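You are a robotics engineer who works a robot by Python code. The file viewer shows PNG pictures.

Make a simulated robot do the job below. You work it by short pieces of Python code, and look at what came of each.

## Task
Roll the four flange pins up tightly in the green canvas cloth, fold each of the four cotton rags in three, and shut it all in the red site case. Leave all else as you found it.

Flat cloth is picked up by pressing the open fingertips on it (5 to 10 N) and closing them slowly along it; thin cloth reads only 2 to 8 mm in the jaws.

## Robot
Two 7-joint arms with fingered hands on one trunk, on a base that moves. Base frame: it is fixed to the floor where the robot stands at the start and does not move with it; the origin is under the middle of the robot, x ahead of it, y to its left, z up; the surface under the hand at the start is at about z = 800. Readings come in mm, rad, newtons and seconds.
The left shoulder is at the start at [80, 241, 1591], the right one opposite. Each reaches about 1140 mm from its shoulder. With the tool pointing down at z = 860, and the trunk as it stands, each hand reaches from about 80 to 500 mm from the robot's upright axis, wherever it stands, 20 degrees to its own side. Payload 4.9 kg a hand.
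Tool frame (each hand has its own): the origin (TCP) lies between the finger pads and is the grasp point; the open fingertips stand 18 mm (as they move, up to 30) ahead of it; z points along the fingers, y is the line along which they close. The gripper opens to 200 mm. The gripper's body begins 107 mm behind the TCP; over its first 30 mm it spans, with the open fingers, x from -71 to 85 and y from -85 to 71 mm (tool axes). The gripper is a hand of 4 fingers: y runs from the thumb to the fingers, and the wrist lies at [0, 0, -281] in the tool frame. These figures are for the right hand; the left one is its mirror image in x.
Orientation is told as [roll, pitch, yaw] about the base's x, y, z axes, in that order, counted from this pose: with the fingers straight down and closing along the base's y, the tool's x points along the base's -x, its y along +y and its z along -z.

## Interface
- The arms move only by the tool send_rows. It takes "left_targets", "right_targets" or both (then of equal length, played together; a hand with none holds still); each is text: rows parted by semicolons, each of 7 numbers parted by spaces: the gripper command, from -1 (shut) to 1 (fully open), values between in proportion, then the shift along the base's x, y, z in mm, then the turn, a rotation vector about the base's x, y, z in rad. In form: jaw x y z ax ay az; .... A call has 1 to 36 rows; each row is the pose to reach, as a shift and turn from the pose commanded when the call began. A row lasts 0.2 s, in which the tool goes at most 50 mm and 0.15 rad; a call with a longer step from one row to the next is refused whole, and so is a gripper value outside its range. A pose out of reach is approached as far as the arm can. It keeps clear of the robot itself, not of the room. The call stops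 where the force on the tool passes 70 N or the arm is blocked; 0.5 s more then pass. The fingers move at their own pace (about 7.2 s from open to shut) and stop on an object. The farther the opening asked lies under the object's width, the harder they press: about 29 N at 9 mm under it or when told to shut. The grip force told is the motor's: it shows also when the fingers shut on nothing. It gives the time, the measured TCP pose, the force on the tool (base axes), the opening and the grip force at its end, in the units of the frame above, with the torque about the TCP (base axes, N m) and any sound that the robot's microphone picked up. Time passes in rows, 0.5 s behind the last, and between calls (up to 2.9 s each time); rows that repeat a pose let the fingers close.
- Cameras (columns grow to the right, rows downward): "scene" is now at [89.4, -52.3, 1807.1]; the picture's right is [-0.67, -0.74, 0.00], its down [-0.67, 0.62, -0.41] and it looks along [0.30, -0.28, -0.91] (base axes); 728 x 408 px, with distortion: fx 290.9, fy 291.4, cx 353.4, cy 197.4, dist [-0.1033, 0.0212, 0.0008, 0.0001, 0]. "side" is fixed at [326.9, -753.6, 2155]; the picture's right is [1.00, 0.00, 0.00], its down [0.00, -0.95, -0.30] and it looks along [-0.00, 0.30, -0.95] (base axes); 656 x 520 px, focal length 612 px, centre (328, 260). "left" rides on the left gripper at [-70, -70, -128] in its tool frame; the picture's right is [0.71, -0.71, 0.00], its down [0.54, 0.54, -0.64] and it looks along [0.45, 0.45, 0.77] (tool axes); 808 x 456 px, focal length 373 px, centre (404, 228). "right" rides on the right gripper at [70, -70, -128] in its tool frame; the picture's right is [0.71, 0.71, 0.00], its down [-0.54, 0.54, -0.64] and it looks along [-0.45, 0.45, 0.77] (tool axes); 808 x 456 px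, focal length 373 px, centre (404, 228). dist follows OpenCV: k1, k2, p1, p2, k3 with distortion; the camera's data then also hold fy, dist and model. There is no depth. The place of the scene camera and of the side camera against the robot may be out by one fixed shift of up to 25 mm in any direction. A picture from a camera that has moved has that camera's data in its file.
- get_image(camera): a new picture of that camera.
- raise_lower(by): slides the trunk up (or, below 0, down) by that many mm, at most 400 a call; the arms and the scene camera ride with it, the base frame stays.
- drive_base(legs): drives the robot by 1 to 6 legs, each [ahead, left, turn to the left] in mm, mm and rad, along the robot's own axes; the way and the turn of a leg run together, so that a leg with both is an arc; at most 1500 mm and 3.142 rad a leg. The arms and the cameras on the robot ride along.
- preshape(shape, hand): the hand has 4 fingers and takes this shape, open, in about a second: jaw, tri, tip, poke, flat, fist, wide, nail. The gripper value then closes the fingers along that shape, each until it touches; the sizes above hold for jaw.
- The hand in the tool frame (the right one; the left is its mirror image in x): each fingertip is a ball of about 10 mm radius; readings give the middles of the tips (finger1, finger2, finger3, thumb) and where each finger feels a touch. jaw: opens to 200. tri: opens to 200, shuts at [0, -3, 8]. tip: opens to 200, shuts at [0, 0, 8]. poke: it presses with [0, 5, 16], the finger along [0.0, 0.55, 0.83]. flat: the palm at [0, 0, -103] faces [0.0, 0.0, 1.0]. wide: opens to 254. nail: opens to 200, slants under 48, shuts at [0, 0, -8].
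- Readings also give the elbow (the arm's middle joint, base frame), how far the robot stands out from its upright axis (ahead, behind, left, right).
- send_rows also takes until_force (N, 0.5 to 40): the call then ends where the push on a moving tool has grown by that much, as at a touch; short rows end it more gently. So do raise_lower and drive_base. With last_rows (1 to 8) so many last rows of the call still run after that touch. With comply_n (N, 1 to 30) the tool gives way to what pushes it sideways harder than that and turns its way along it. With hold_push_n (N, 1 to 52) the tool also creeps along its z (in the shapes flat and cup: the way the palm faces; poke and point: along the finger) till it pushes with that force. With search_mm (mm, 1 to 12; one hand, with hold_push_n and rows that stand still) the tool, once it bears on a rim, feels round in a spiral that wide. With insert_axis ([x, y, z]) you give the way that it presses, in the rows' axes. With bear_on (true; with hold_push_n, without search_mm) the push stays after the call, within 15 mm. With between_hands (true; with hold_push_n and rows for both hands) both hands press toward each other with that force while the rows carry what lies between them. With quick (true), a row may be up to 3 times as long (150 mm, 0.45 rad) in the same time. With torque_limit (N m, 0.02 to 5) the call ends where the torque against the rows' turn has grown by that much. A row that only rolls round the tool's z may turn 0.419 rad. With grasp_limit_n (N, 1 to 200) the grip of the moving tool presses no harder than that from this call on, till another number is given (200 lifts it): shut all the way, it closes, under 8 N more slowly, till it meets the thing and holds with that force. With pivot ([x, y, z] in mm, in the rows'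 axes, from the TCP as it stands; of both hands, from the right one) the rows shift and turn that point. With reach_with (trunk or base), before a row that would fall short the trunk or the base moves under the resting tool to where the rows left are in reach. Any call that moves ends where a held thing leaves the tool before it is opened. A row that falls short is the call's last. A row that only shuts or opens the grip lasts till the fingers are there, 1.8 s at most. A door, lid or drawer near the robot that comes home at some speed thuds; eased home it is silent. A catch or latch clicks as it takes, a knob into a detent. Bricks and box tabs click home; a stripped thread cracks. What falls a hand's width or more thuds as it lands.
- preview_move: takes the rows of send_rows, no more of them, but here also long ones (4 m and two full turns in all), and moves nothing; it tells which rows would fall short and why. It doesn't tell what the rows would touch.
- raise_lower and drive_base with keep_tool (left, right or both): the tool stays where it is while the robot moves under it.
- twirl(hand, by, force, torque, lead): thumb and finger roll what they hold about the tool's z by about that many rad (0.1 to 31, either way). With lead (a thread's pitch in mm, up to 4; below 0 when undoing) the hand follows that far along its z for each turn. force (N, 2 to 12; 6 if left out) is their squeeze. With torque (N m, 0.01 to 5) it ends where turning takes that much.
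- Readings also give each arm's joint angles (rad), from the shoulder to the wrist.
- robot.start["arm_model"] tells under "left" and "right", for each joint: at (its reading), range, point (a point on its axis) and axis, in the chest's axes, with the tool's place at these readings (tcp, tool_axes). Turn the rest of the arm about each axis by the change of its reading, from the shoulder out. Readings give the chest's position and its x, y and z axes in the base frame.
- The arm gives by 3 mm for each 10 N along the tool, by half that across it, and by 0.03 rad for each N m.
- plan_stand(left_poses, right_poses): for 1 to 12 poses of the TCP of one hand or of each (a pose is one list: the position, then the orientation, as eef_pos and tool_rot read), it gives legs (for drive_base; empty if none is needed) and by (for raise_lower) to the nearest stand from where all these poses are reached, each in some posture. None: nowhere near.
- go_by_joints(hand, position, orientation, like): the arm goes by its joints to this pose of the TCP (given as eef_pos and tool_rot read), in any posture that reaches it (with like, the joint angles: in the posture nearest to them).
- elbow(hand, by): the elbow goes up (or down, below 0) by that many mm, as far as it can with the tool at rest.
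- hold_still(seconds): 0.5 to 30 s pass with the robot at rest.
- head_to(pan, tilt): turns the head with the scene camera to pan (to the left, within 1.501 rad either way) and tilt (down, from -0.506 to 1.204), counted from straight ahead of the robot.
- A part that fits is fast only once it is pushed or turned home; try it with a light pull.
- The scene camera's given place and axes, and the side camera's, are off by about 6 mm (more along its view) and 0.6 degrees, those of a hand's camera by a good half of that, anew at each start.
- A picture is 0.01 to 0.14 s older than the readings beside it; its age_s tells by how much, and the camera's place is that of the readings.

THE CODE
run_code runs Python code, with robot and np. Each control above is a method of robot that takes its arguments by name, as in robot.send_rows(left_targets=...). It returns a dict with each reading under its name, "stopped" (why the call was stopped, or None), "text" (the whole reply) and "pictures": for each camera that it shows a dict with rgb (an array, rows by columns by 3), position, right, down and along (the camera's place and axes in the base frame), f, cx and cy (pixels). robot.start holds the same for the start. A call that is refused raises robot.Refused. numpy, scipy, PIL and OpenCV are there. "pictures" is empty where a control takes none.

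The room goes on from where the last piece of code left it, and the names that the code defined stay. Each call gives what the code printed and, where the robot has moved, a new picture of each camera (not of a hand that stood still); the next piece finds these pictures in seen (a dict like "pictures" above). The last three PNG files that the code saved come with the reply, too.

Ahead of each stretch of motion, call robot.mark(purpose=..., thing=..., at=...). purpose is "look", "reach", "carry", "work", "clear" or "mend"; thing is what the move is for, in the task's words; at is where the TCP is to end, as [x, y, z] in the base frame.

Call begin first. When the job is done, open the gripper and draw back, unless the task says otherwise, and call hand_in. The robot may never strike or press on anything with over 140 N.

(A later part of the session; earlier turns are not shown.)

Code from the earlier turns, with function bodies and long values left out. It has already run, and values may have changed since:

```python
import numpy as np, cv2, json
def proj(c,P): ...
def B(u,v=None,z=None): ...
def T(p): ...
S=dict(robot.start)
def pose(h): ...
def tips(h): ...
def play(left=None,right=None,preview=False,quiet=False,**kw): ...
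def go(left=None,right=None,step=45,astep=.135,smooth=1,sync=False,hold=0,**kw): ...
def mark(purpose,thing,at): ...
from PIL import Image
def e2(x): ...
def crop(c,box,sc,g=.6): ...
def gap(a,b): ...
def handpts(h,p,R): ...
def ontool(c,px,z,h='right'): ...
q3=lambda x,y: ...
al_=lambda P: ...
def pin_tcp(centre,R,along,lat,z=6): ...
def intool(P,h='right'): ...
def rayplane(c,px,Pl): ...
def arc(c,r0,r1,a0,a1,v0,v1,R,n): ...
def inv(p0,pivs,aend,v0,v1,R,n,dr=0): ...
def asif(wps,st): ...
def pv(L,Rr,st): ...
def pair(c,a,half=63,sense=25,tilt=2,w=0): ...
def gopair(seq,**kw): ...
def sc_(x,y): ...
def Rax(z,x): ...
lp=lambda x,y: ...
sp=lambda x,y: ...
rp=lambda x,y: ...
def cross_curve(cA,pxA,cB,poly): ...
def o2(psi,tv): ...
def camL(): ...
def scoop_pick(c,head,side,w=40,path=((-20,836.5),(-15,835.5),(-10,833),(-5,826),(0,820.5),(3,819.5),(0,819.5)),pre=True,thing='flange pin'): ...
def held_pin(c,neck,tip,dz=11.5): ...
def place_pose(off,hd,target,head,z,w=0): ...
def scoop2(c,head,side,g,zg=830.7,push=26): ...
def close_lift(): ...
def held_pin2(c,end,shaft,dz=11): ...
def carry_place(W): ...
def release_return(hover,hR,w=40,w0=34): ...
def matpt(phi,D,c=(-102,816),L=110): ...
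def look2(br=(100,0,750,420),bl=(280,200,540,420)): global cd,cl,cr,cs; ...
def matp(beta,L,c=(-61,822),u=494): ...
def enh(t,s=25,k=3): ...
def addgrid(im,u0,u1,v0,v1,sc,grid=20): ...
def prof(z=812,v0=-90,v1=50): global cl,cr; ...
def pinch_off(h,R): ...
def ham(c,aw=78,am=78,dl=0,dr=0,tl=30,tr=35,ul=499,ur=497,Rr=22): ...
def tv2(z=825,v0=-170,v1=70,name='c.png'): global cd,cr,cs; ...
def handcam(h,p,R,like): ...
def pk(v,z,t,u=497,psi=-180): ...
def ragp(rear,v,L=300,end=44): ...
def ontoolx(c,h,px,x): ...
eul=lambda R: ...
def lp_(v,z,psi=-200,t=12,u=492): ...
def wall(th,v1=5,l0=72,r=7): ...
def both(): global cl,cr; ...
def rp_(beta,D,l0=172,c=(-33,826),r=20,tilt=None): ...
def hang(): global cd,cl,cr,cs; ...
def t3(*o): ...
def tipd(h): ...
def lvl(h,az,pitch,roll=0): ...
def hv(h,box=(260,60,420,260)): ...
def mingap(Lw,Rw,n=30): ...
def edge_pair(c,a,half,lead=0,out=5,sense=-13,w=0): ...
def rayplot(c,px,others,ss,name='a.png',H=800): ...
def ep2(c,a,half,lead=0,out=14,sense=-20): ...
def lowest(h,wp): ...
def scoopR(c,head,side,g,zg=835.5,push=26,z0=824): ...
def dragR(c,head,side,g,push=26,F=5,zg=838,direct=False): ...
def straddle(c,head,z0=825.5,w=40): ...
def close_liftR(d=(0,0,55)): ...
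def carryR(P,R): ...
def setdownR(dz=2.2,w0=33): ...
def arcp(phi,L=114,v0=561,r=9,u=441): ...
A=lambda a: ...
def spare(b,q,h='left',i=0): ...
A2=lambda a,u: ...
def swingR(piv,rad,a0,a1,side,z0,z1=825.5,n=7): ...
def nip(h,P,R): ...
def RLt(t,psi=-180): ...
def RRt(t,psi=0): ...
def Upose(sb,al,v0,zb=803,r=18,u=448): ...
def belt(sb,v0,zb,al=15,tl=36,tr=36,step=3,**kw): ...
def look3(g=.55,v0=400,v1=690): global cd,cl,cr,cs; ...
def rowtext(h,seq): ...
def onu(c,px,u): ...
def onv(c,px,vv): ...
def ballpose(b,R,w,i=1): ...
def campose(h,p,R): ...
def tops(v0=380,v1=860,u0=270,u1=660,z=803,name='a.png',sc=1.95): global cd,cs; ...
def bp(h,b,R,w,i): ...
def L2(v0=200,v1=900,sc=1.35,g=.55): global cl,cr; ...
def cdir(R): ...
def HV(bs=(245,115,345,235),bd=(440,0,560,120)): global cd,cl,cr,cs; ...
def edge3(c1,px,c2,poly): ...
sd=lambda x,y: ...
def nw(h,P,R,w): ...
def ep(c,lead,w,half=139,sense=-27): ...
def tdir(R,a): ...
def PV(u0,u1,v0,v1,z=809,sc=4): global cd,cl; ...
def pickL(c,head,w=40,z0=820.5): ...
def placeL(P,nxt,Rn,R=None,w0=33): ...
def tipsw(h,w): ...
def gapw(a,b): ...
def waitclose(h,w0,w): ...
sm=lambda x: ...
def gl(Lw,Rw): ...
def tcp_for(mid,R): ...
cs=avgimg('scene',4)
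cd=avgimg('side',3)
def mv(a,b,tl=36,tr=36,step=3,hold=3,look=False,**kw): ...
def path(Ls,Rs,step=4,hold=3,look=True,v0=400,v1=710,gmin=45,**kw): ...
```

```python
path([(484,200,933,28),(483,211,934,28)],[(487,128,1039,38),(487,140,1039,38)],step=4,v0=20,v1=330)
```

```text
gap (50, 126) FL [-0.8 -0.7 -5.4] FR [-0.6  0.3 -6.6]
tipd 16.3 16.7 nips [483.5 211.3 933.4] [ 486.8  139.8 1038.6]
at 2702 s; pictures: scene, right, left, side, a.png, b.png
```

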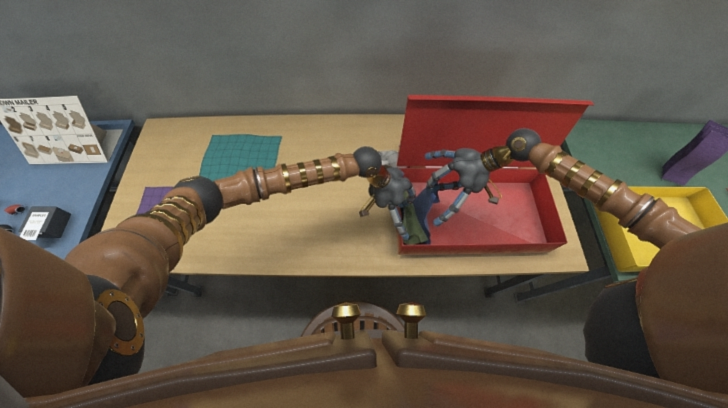

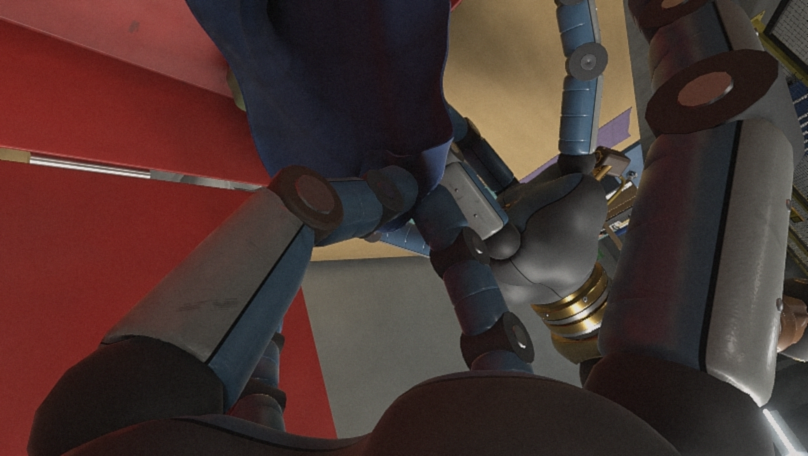

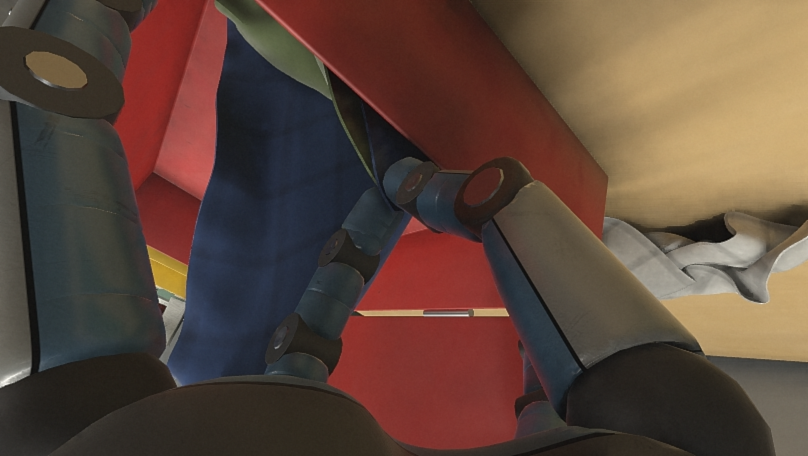

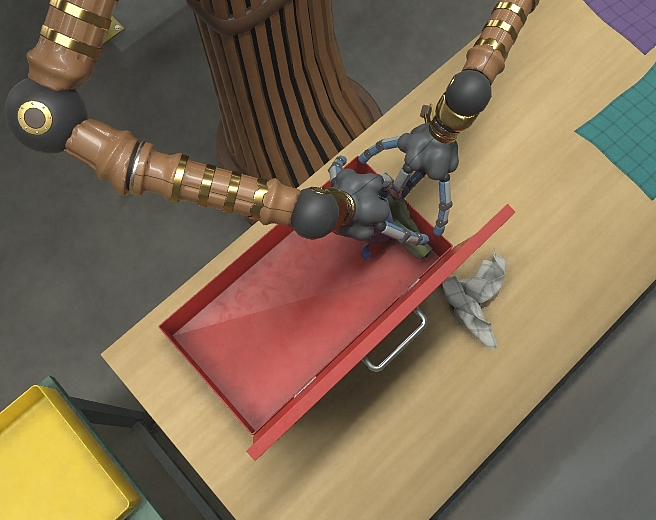

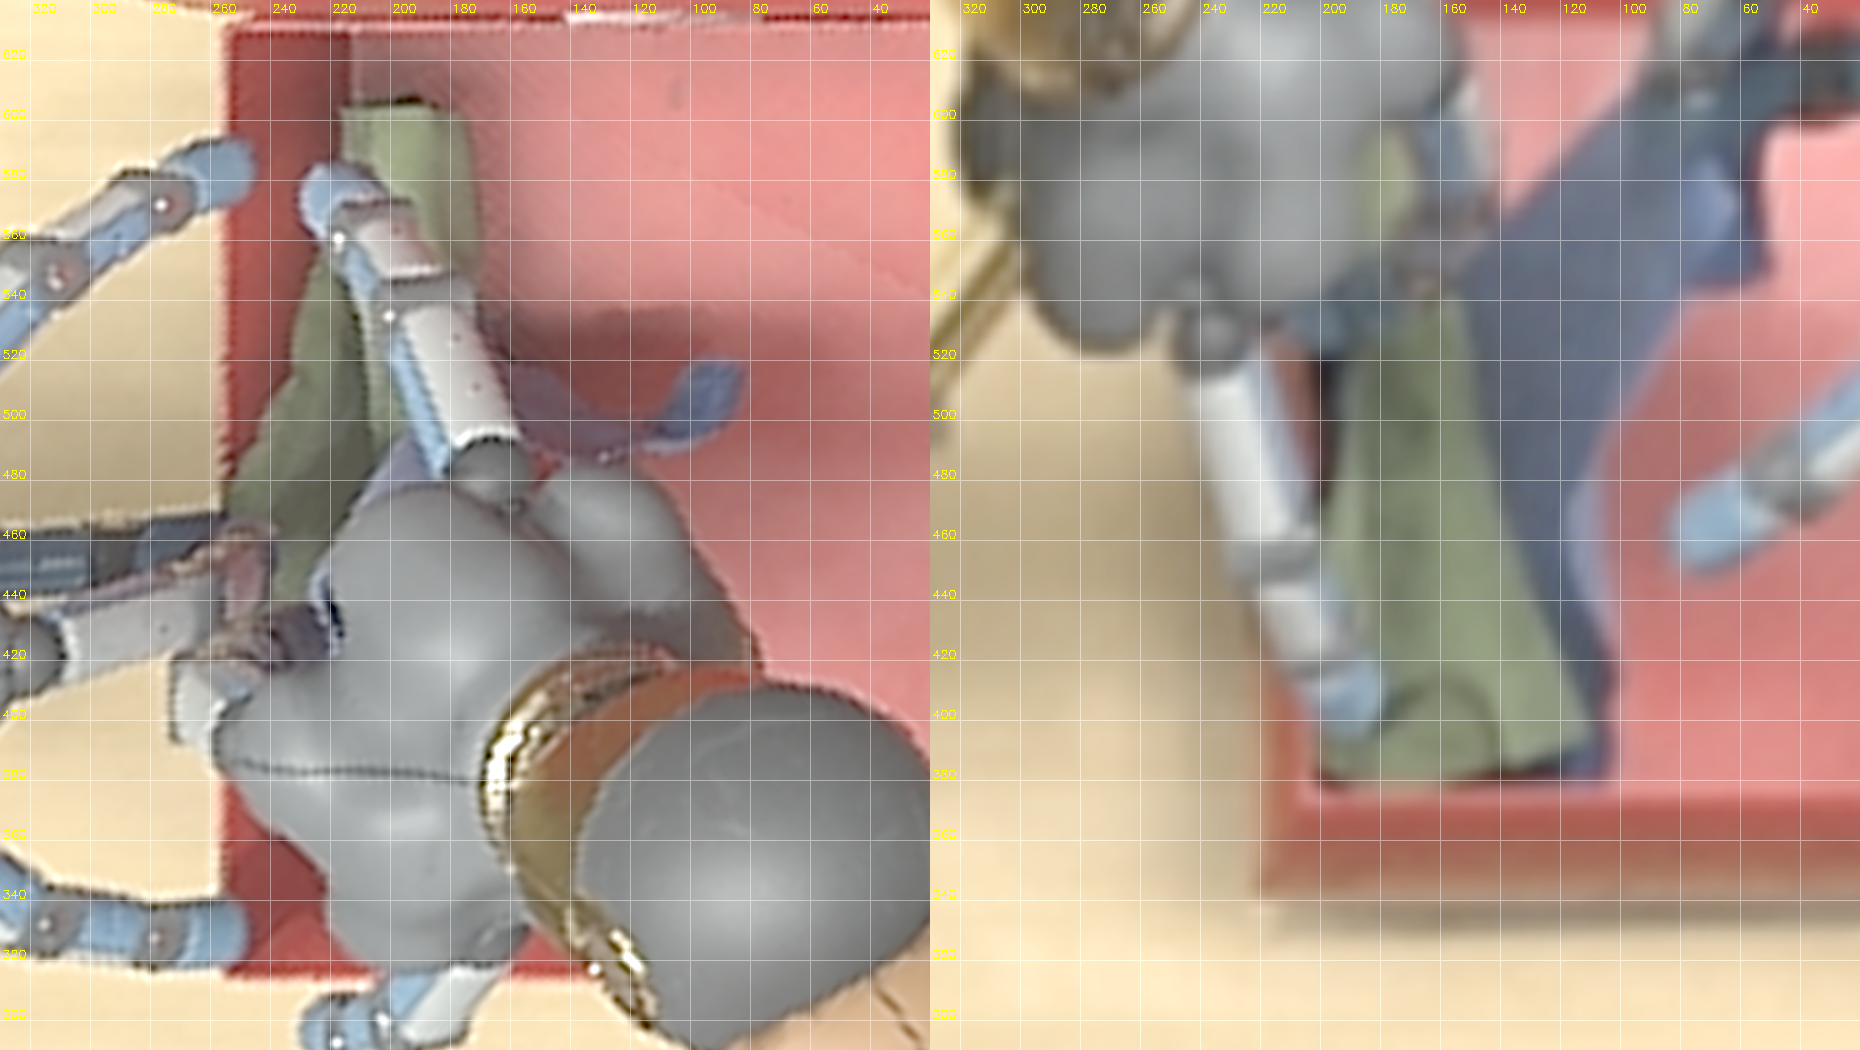

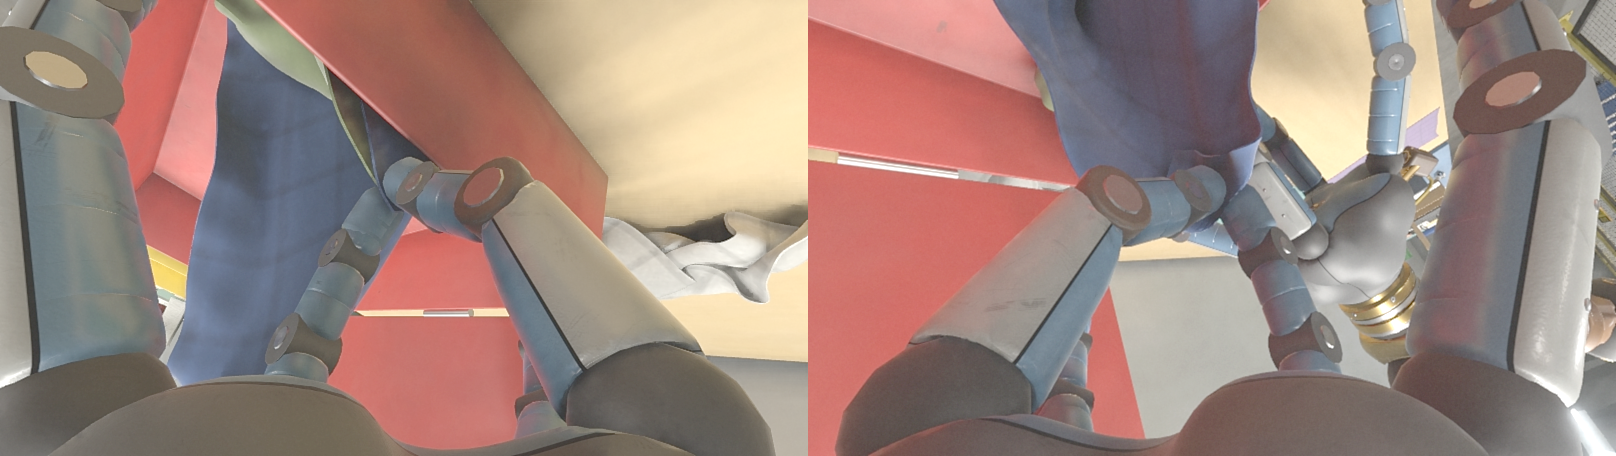

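```python
path([(482,209,928,28)],[(487,141,1030,38)],step=3,look=False,hold=2)
p,R=pose('left');p=T(p)
y=T(B(np.array([500.,0,900]))+R@np.array([0,1.,0]))-np.array([500.,0,900])
mark('clear','green canvas cloth',(440,340,1040))
rows=[(p+np.array([-4,0,0])+y*2,R,8),(p+np.array([-10,0,1])+y*5,R,16),(p+np.array([-17,0,3])+y*8,R,24),(p+np.array([-22,0,7])+y*9,R,26)]
r=play(left=rows,quiet=True)
print(tips('left').tolist(),tipd('left'))
r=go(left=[(p+np.array([-28,22,35]),R,26),(np.array([440,340,1020.]),RLt(20),26)],step=25,quiet=True,hold=2)
print(T(np.array(S['right_mean force'])) if 'right_mean force' in S else T(S['right_force']))
look3(v0=20,v1=330)
```

```text
gap (46, 122) FL [-1.9  0.5 -2.5] FR [-1.3  0.  -3.5]
[[312.67435327677345, 213.81606600672313, 958.124312186549], [459.06471699361214, 184.5240908709988, 950.0477037708961], [604.4710908024703, 212.40136049707226, 958.1750830504574], [458.7135822703637, 223.92216675366134, 928.7095145049323]] 44.8
[ 0.3 -0.1 -2.3]
tipd 44.8 16.7 nips [ 440.8  337.3 1012.9] [ 487.1  140.7 1030.6]
at 2708 s; pictures: scene, right, left, side, a.png, b.png
```

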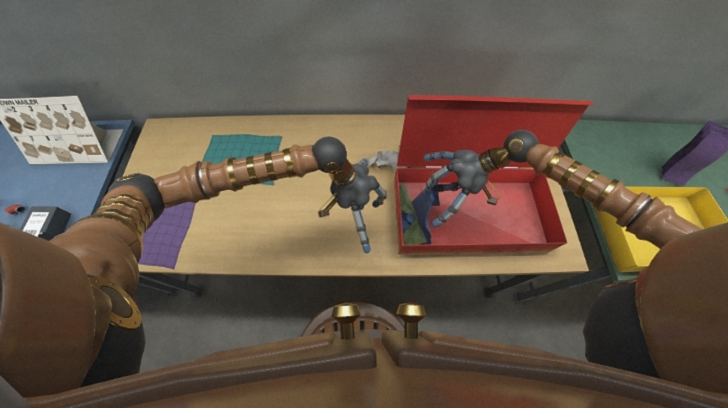

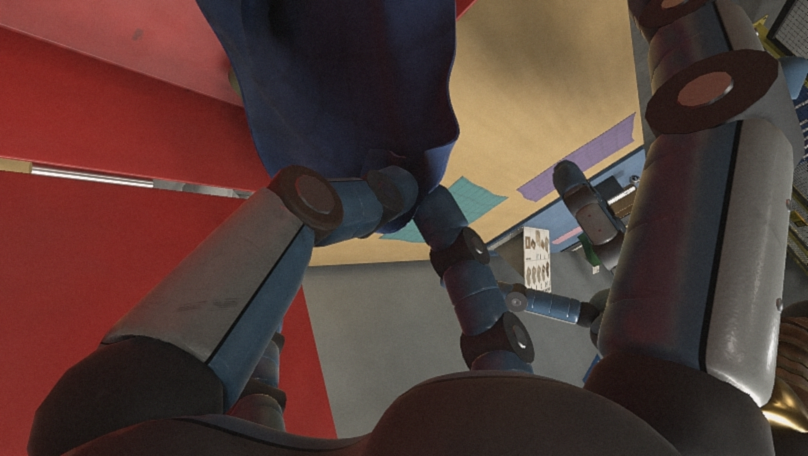

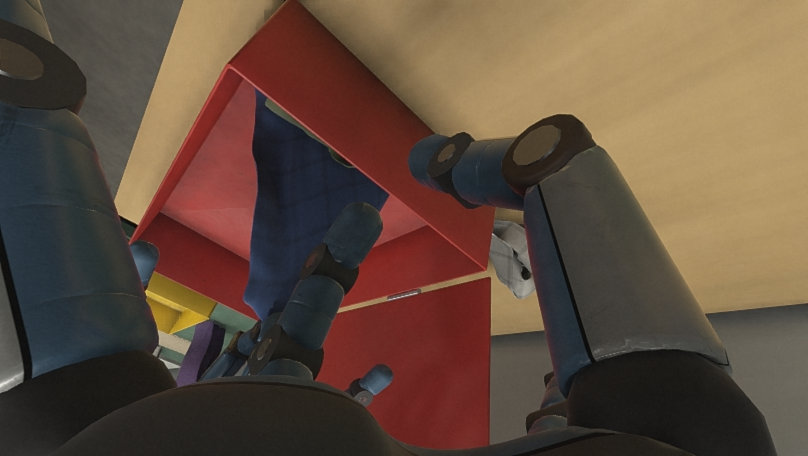

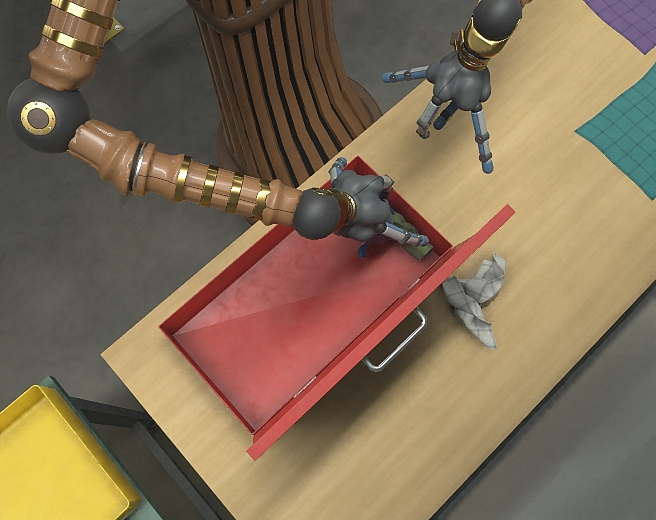

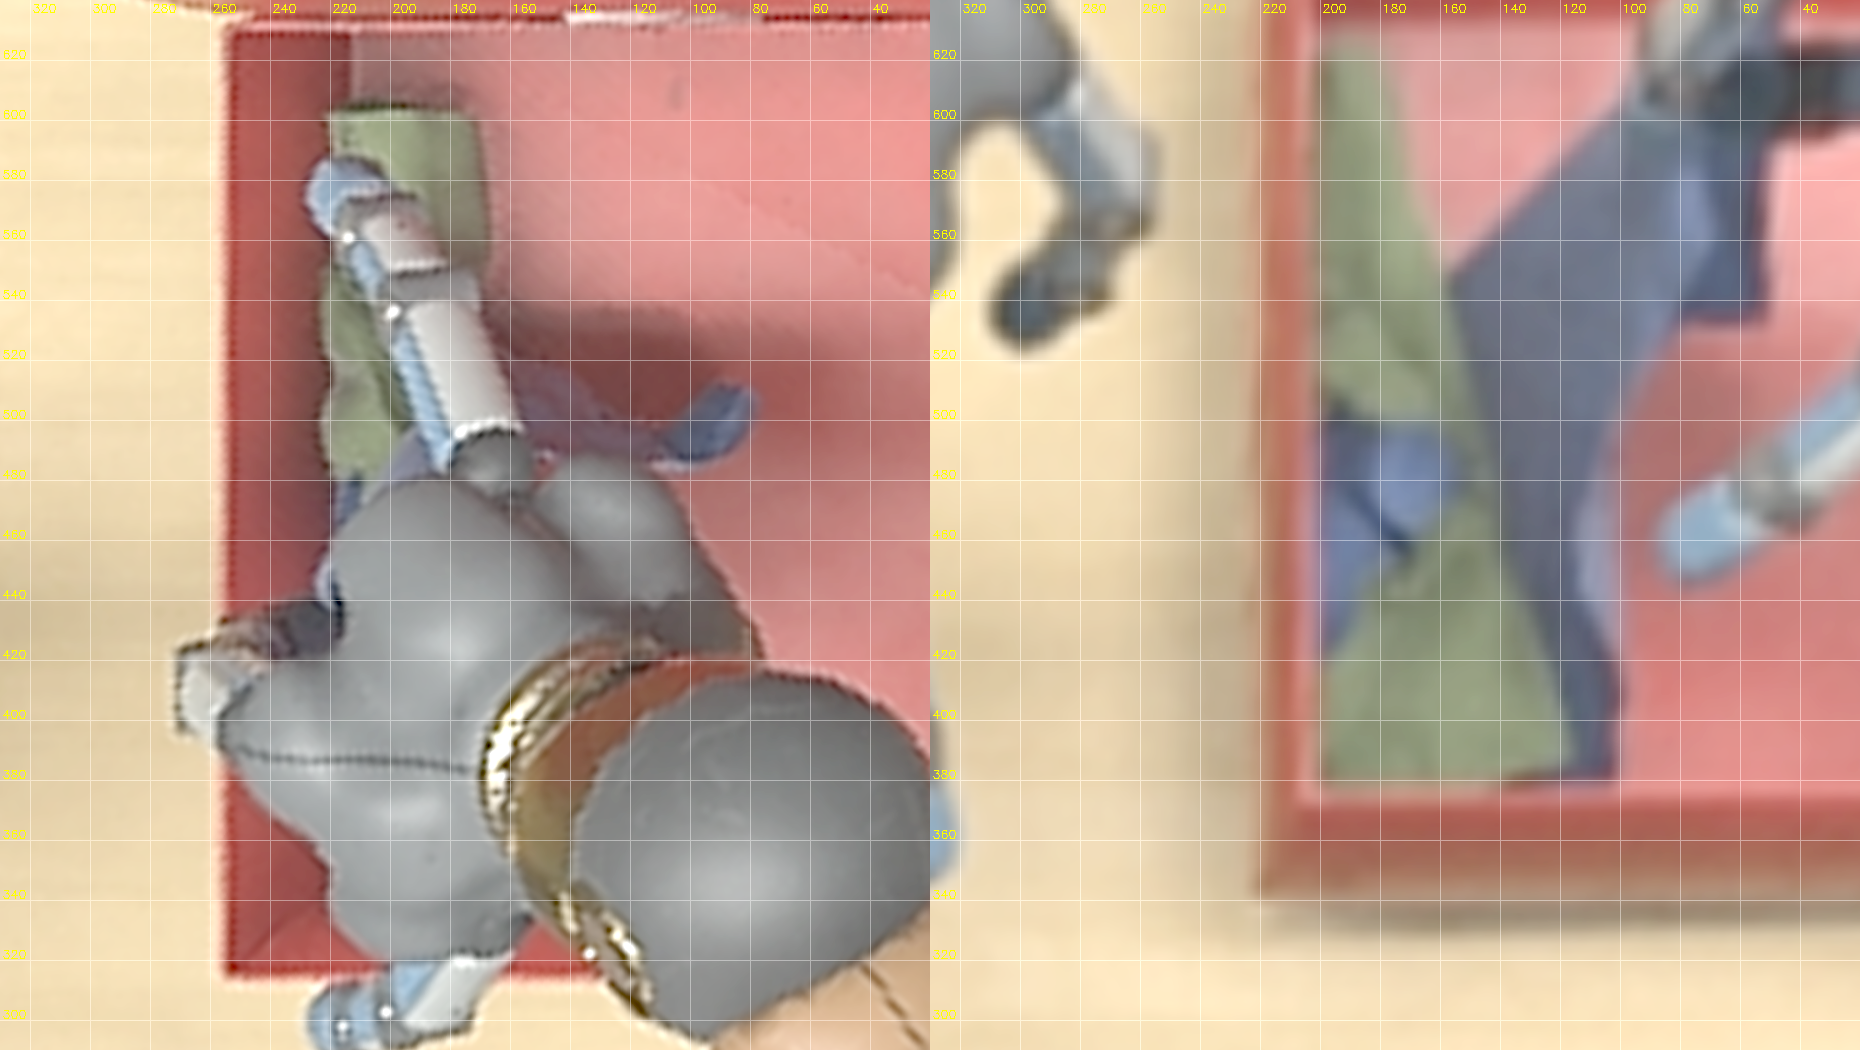

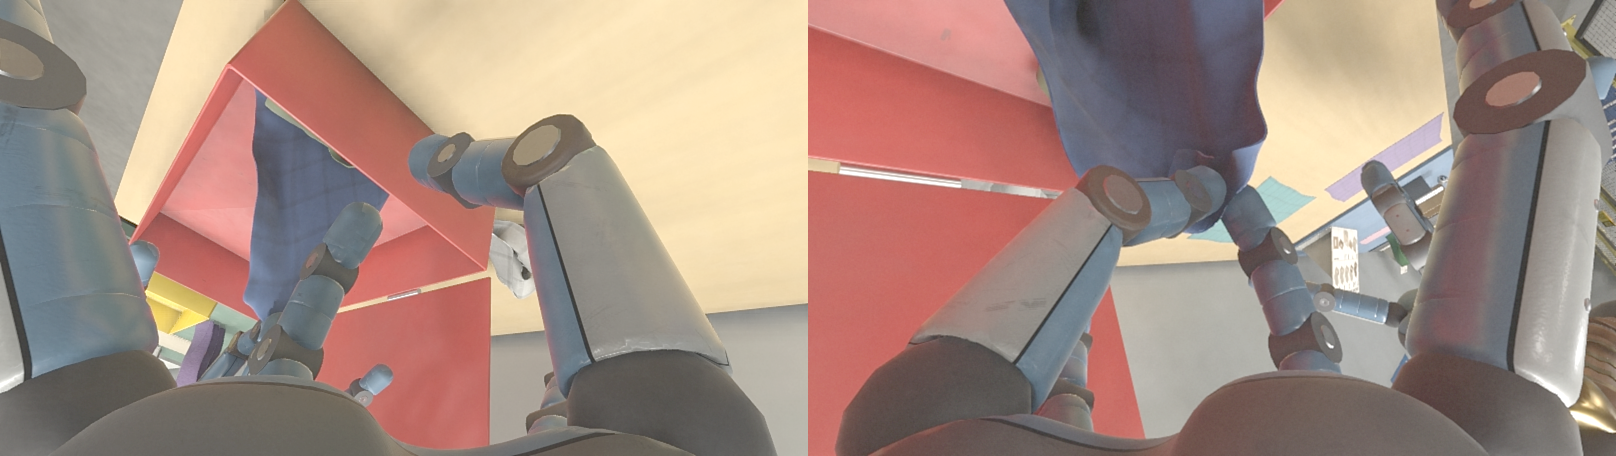

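```python
def pullR(ps,tr=38,step=5,look=True):
    Rw=[nip('right',p_,RRt(tr)) for p_ in ps]
    pl,Rl=pose('left')
    g=min(gap((T(pl),Rl),w) for w in Rw);assert g>=45,g
    mark('work','green canvas cloth',Rw[-1][0])
    r=go(right=Rw,step=step,astep=.05,hold=3,quiet=True)
    print('gap',round(g),'FR',T(np.array(S['right_mean force'])).round(1),tipd('right'))
    if look:look3(v0=20,v1=330)
pullR([(480,172,1066)])
```

```text
gap 124 FR [-0.4 -0.3 -5.6] 16.7
tipd 44.8 16.7 nips [ 440.8  337.5 1013. ] [ 480.1  173.8 1067.1]
at 2712 s; pictures: scene, right, side, a.png, b.png
```

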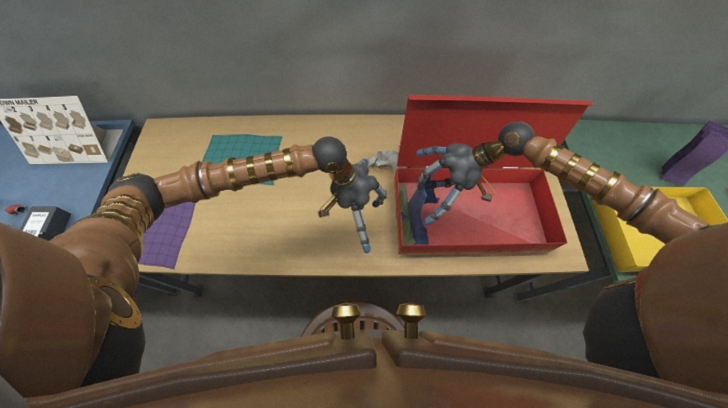

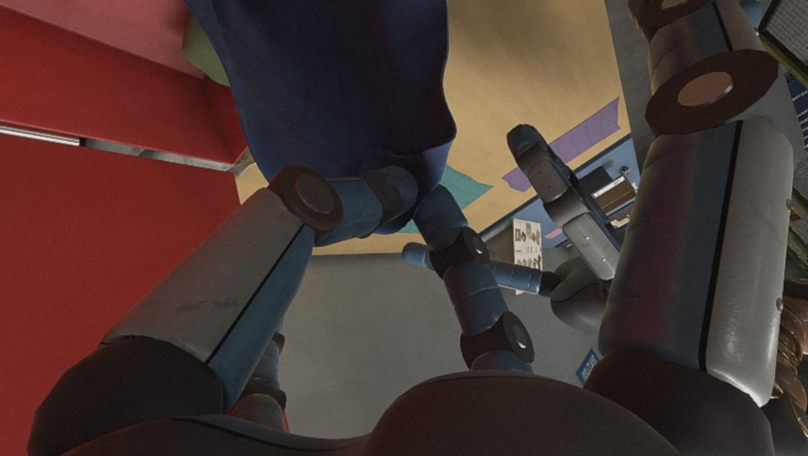

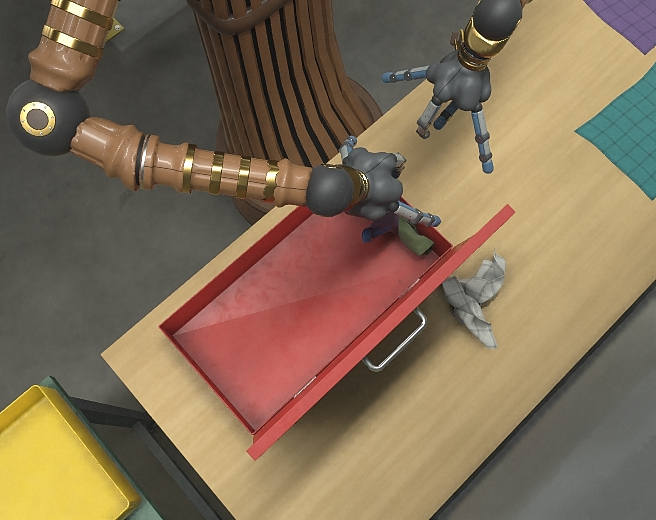

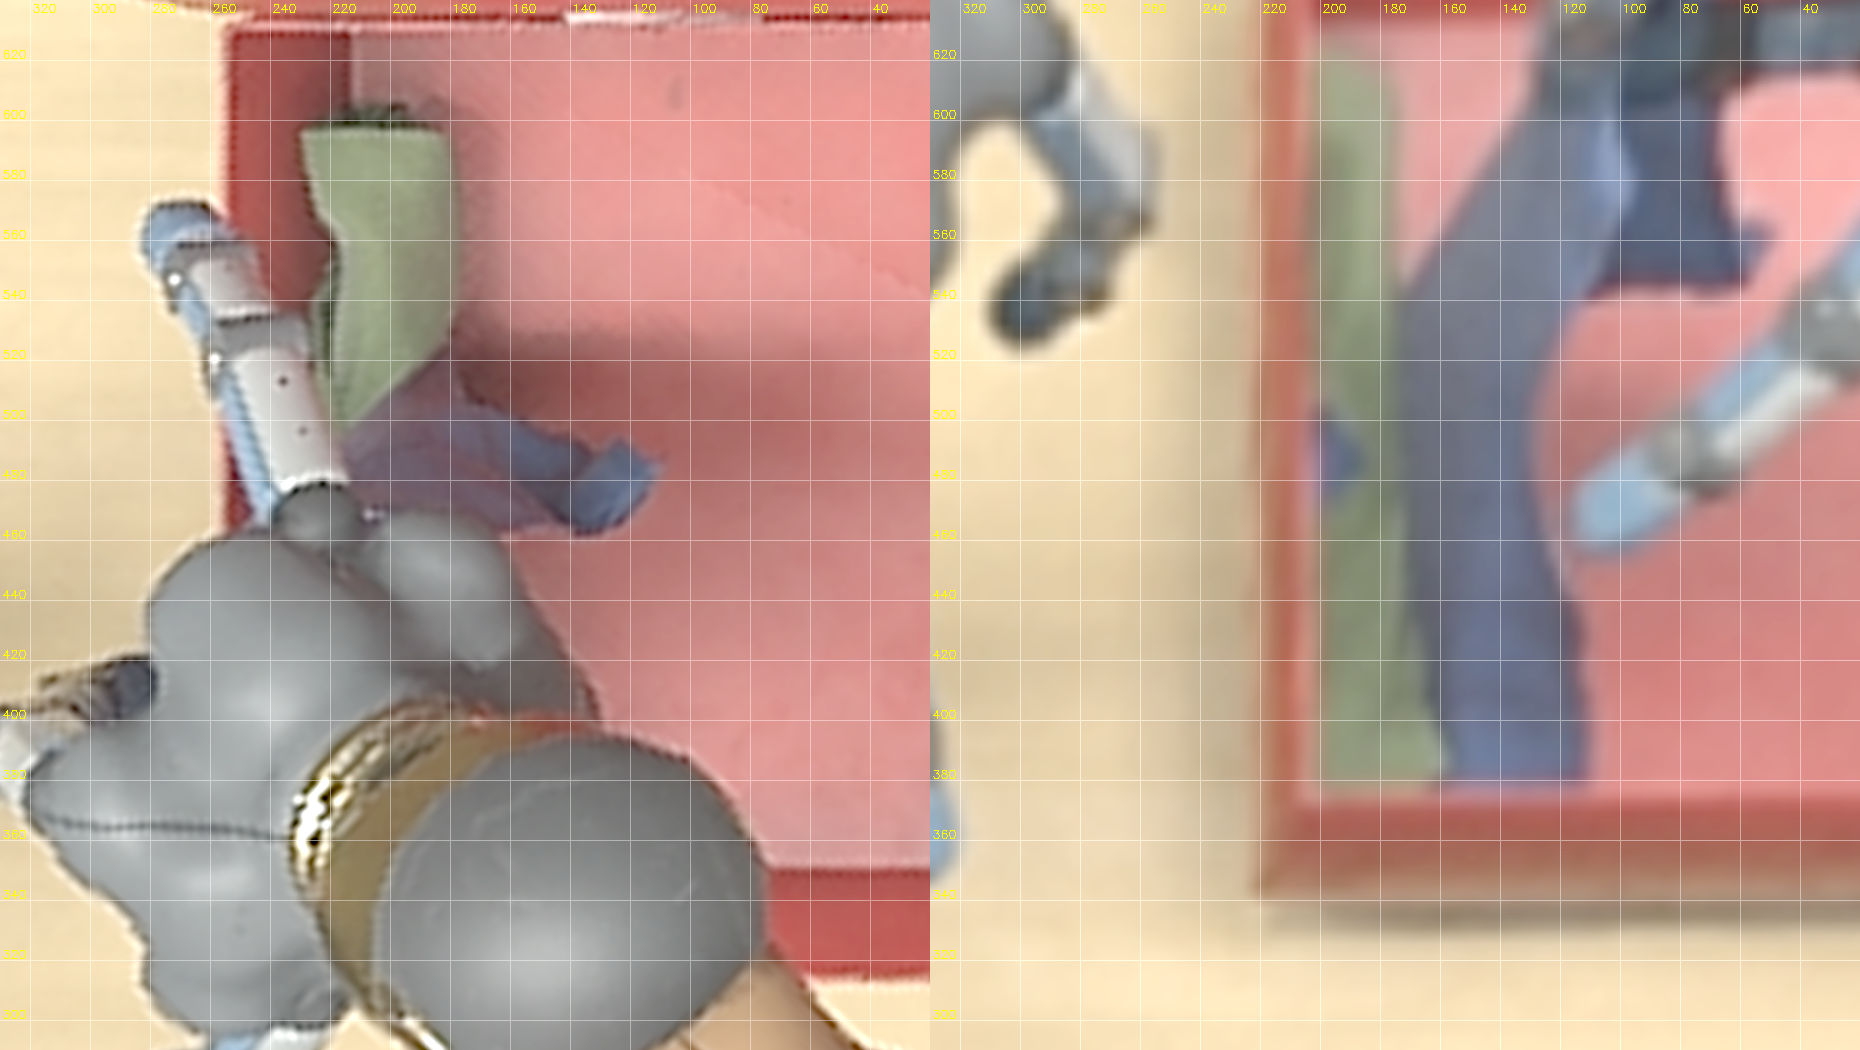

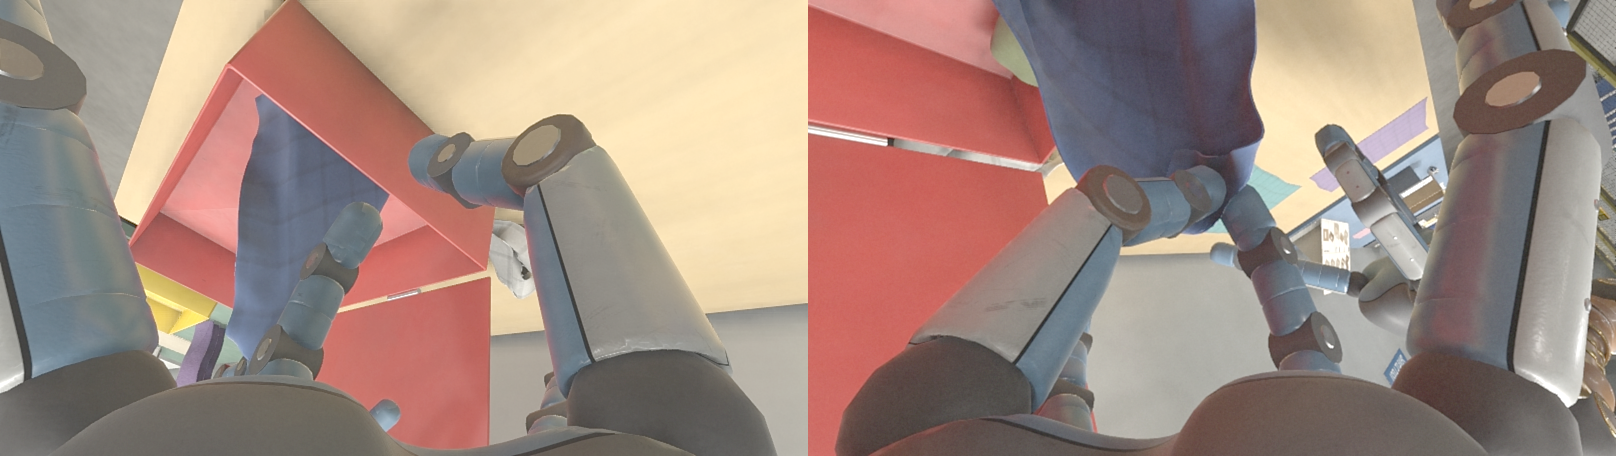

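```python
pullR([(478,168,1096)],step=4)
print([np.round(proj(cd,B(np.array(p_,float)))) for p_ in [(600,195,825),(380,195,825)]],[np.round(proj(cs,B(np.array(p_,float)))) for p_ in [(600,195,825),(380,195,825)]])
Image.fromarray(np.hstack([crop(cd,(345,165,465,275),7.6,.55)[:830],crop(cs,(385,160,465,260),8.4,.55)[:830]])).save('c.png')
```

```text
gap 130 FR [-0.6  1.  -6.2] 16.7
tipd 44.8 16.7 nips [ 440.8  337.4 1013. ] [ 477.9  168.1 1096.4]
[array([[425., 252.]]), array([[358., 188.]])] [array([[401., 189.]]), array([[405., 243.]])]
at 2721 s; pictures: scene, right, side, a.png, b.png, c.png
```

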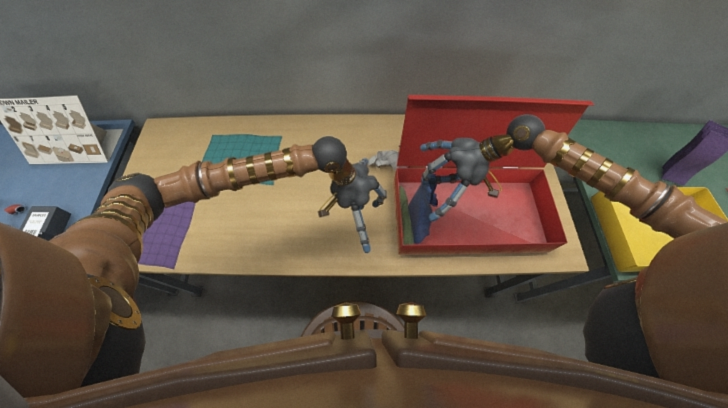

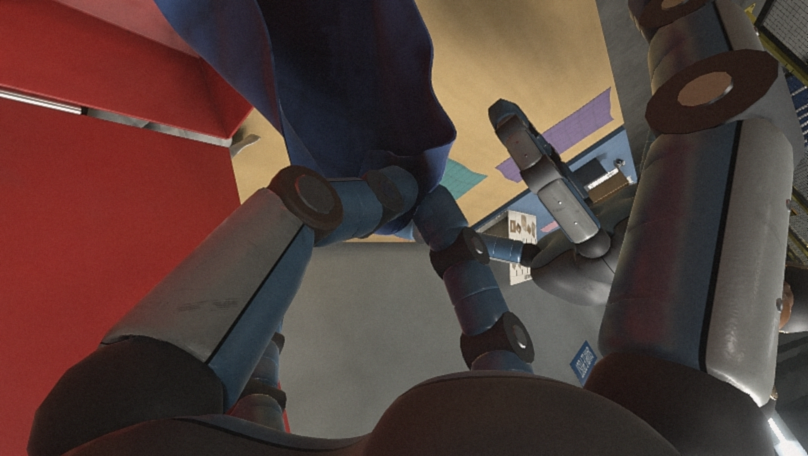

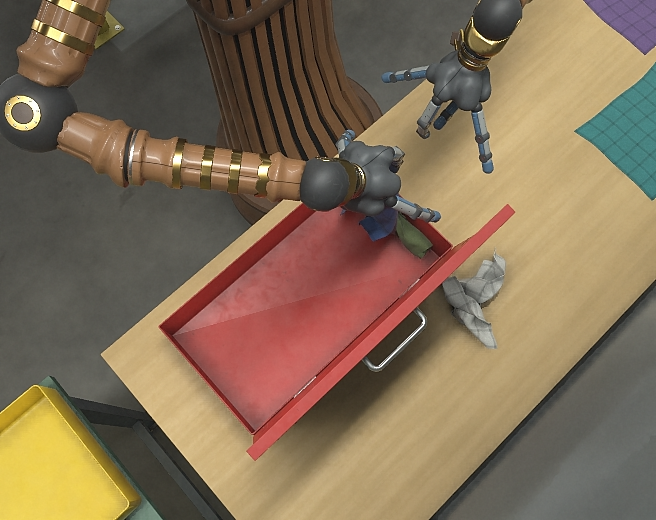

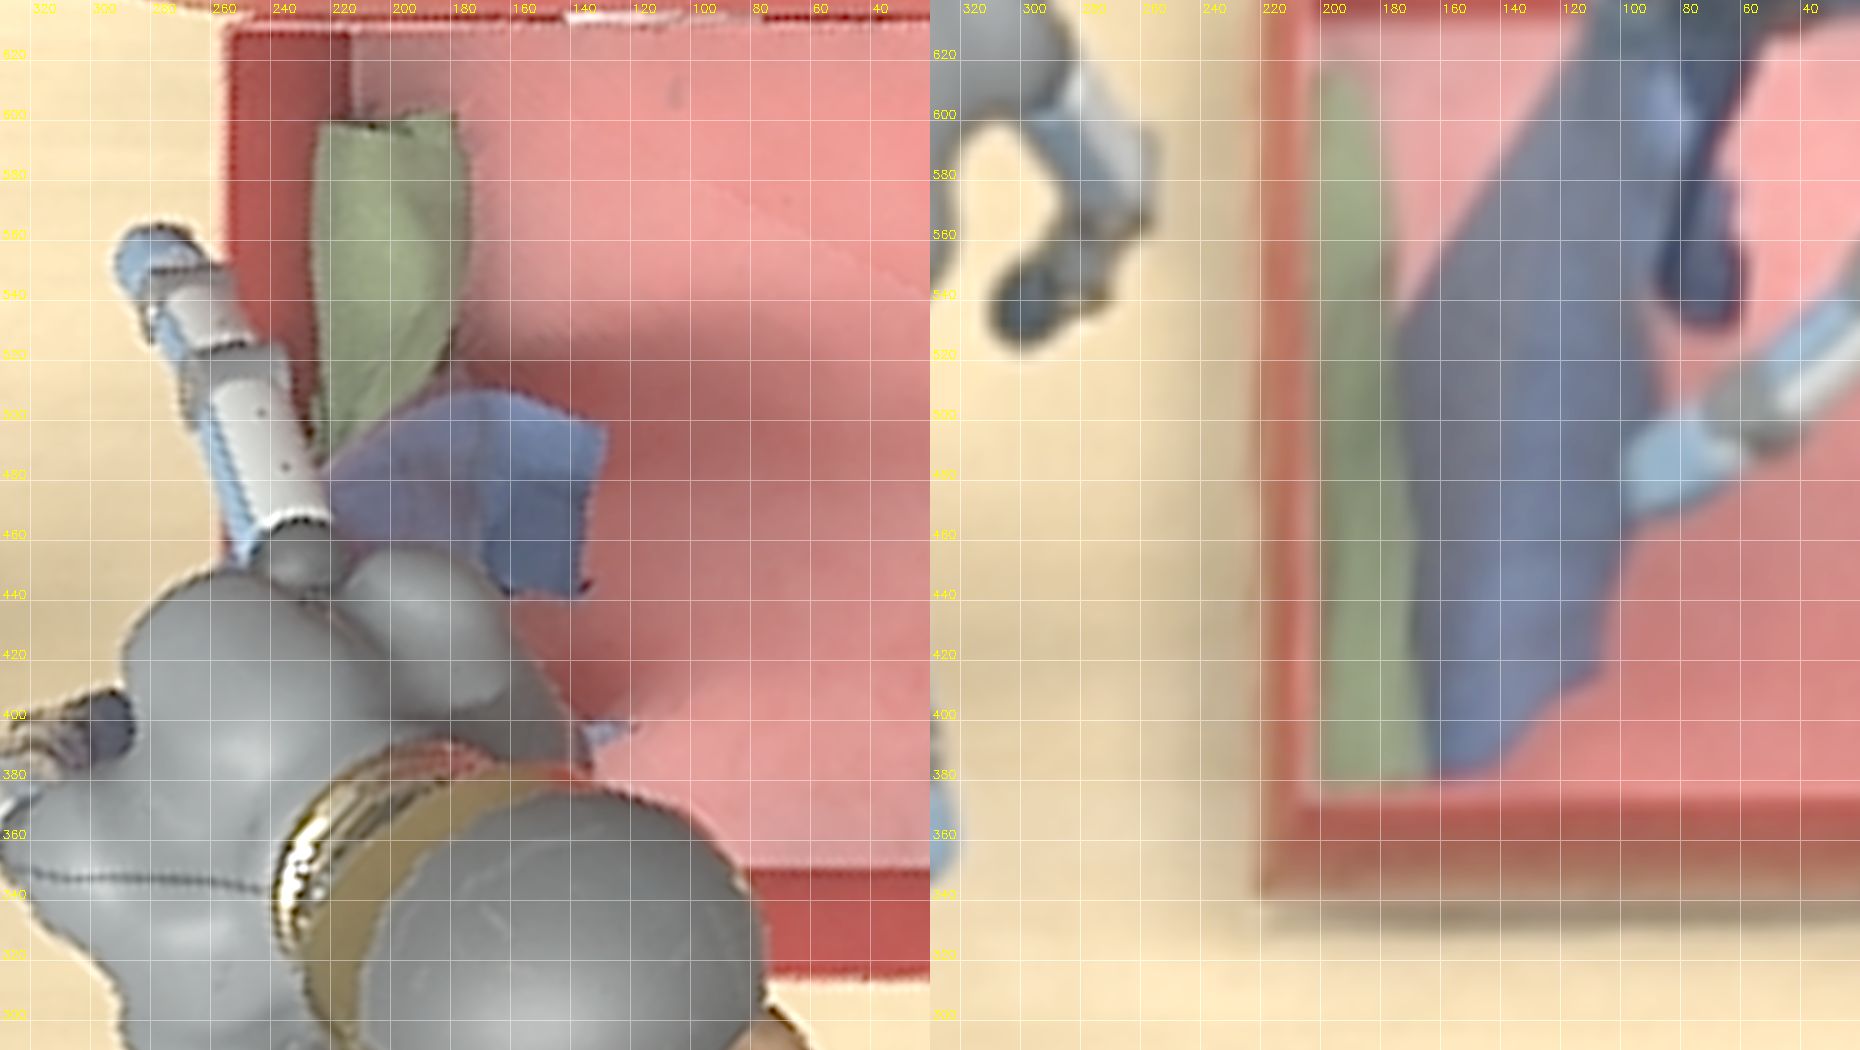

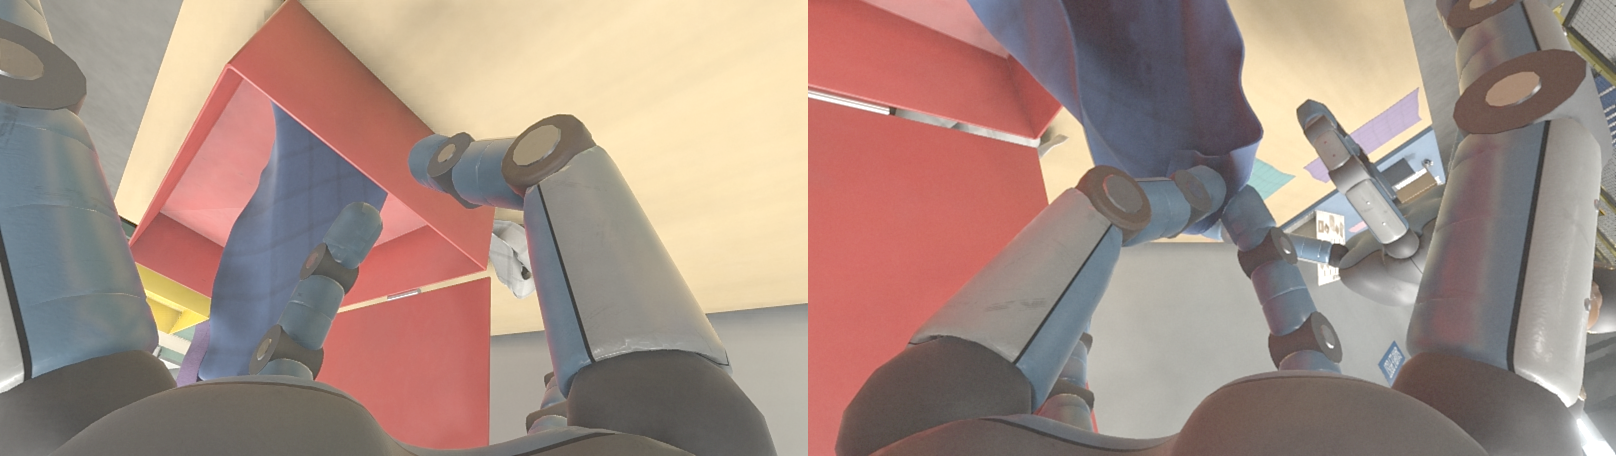

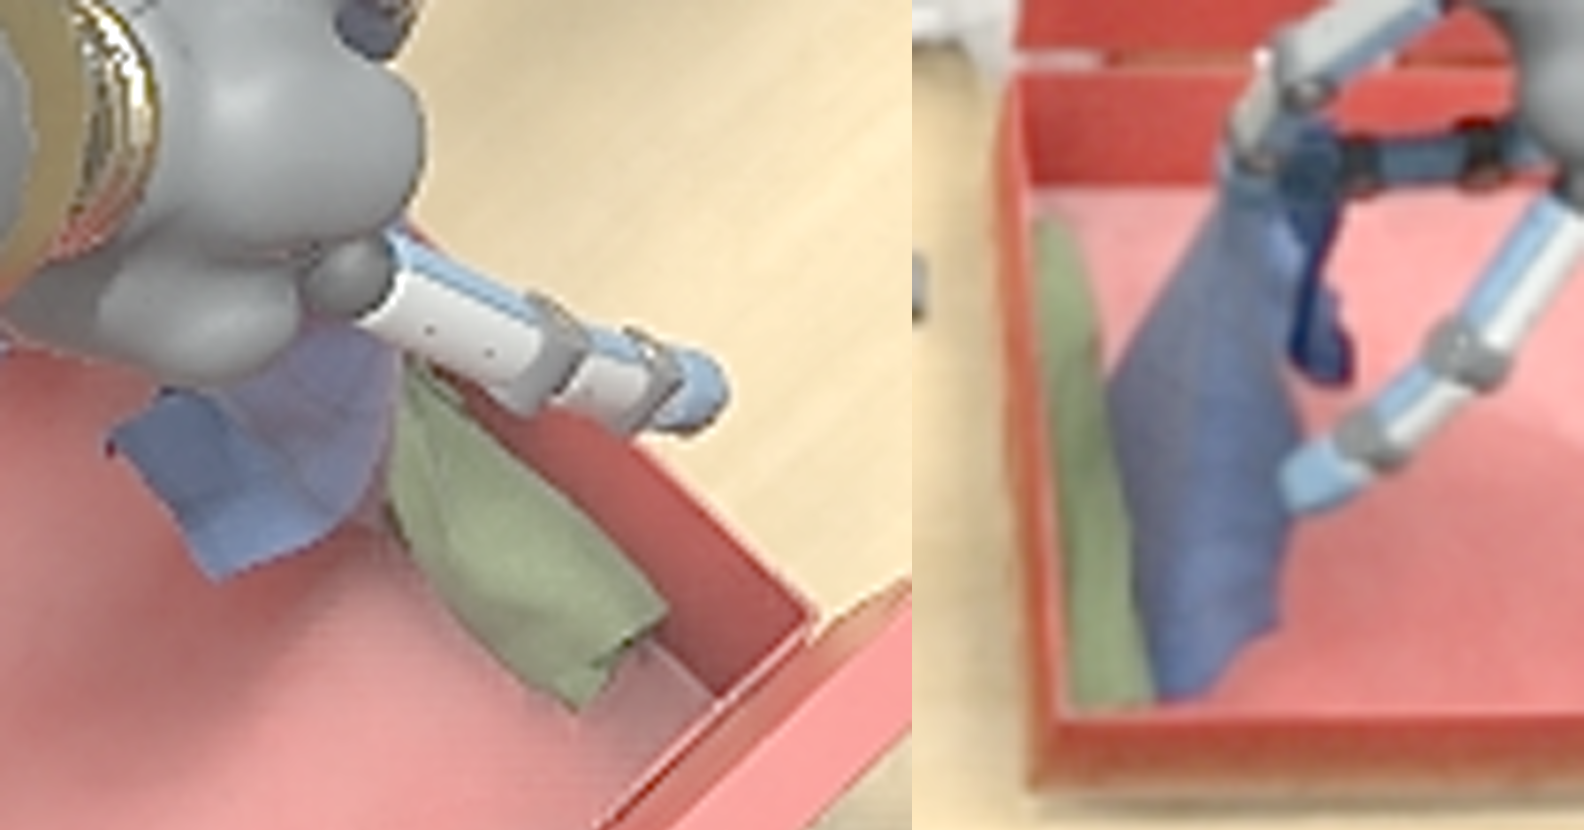

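```python
def RV(name='c.png'):
    Image.fromarray(np.hstack([crop(cd,(335,155,465,275),6.9,.55)[:820],crop(cs,(385,160,465,260),8.3,.55)[:820]])).save(name)
pullR([(478,167,1121)],step=4)
RV()
```

```text
gap 136 FR [-1.   1.  -5.7] 16.7
tipd 44.8 16.7 nips [ 440.8  337.4 1013.1] [ 478.3  167.5 1120.1]
at 2724 s; pictures: scene, right, side, a.png, b.png, c.png
```

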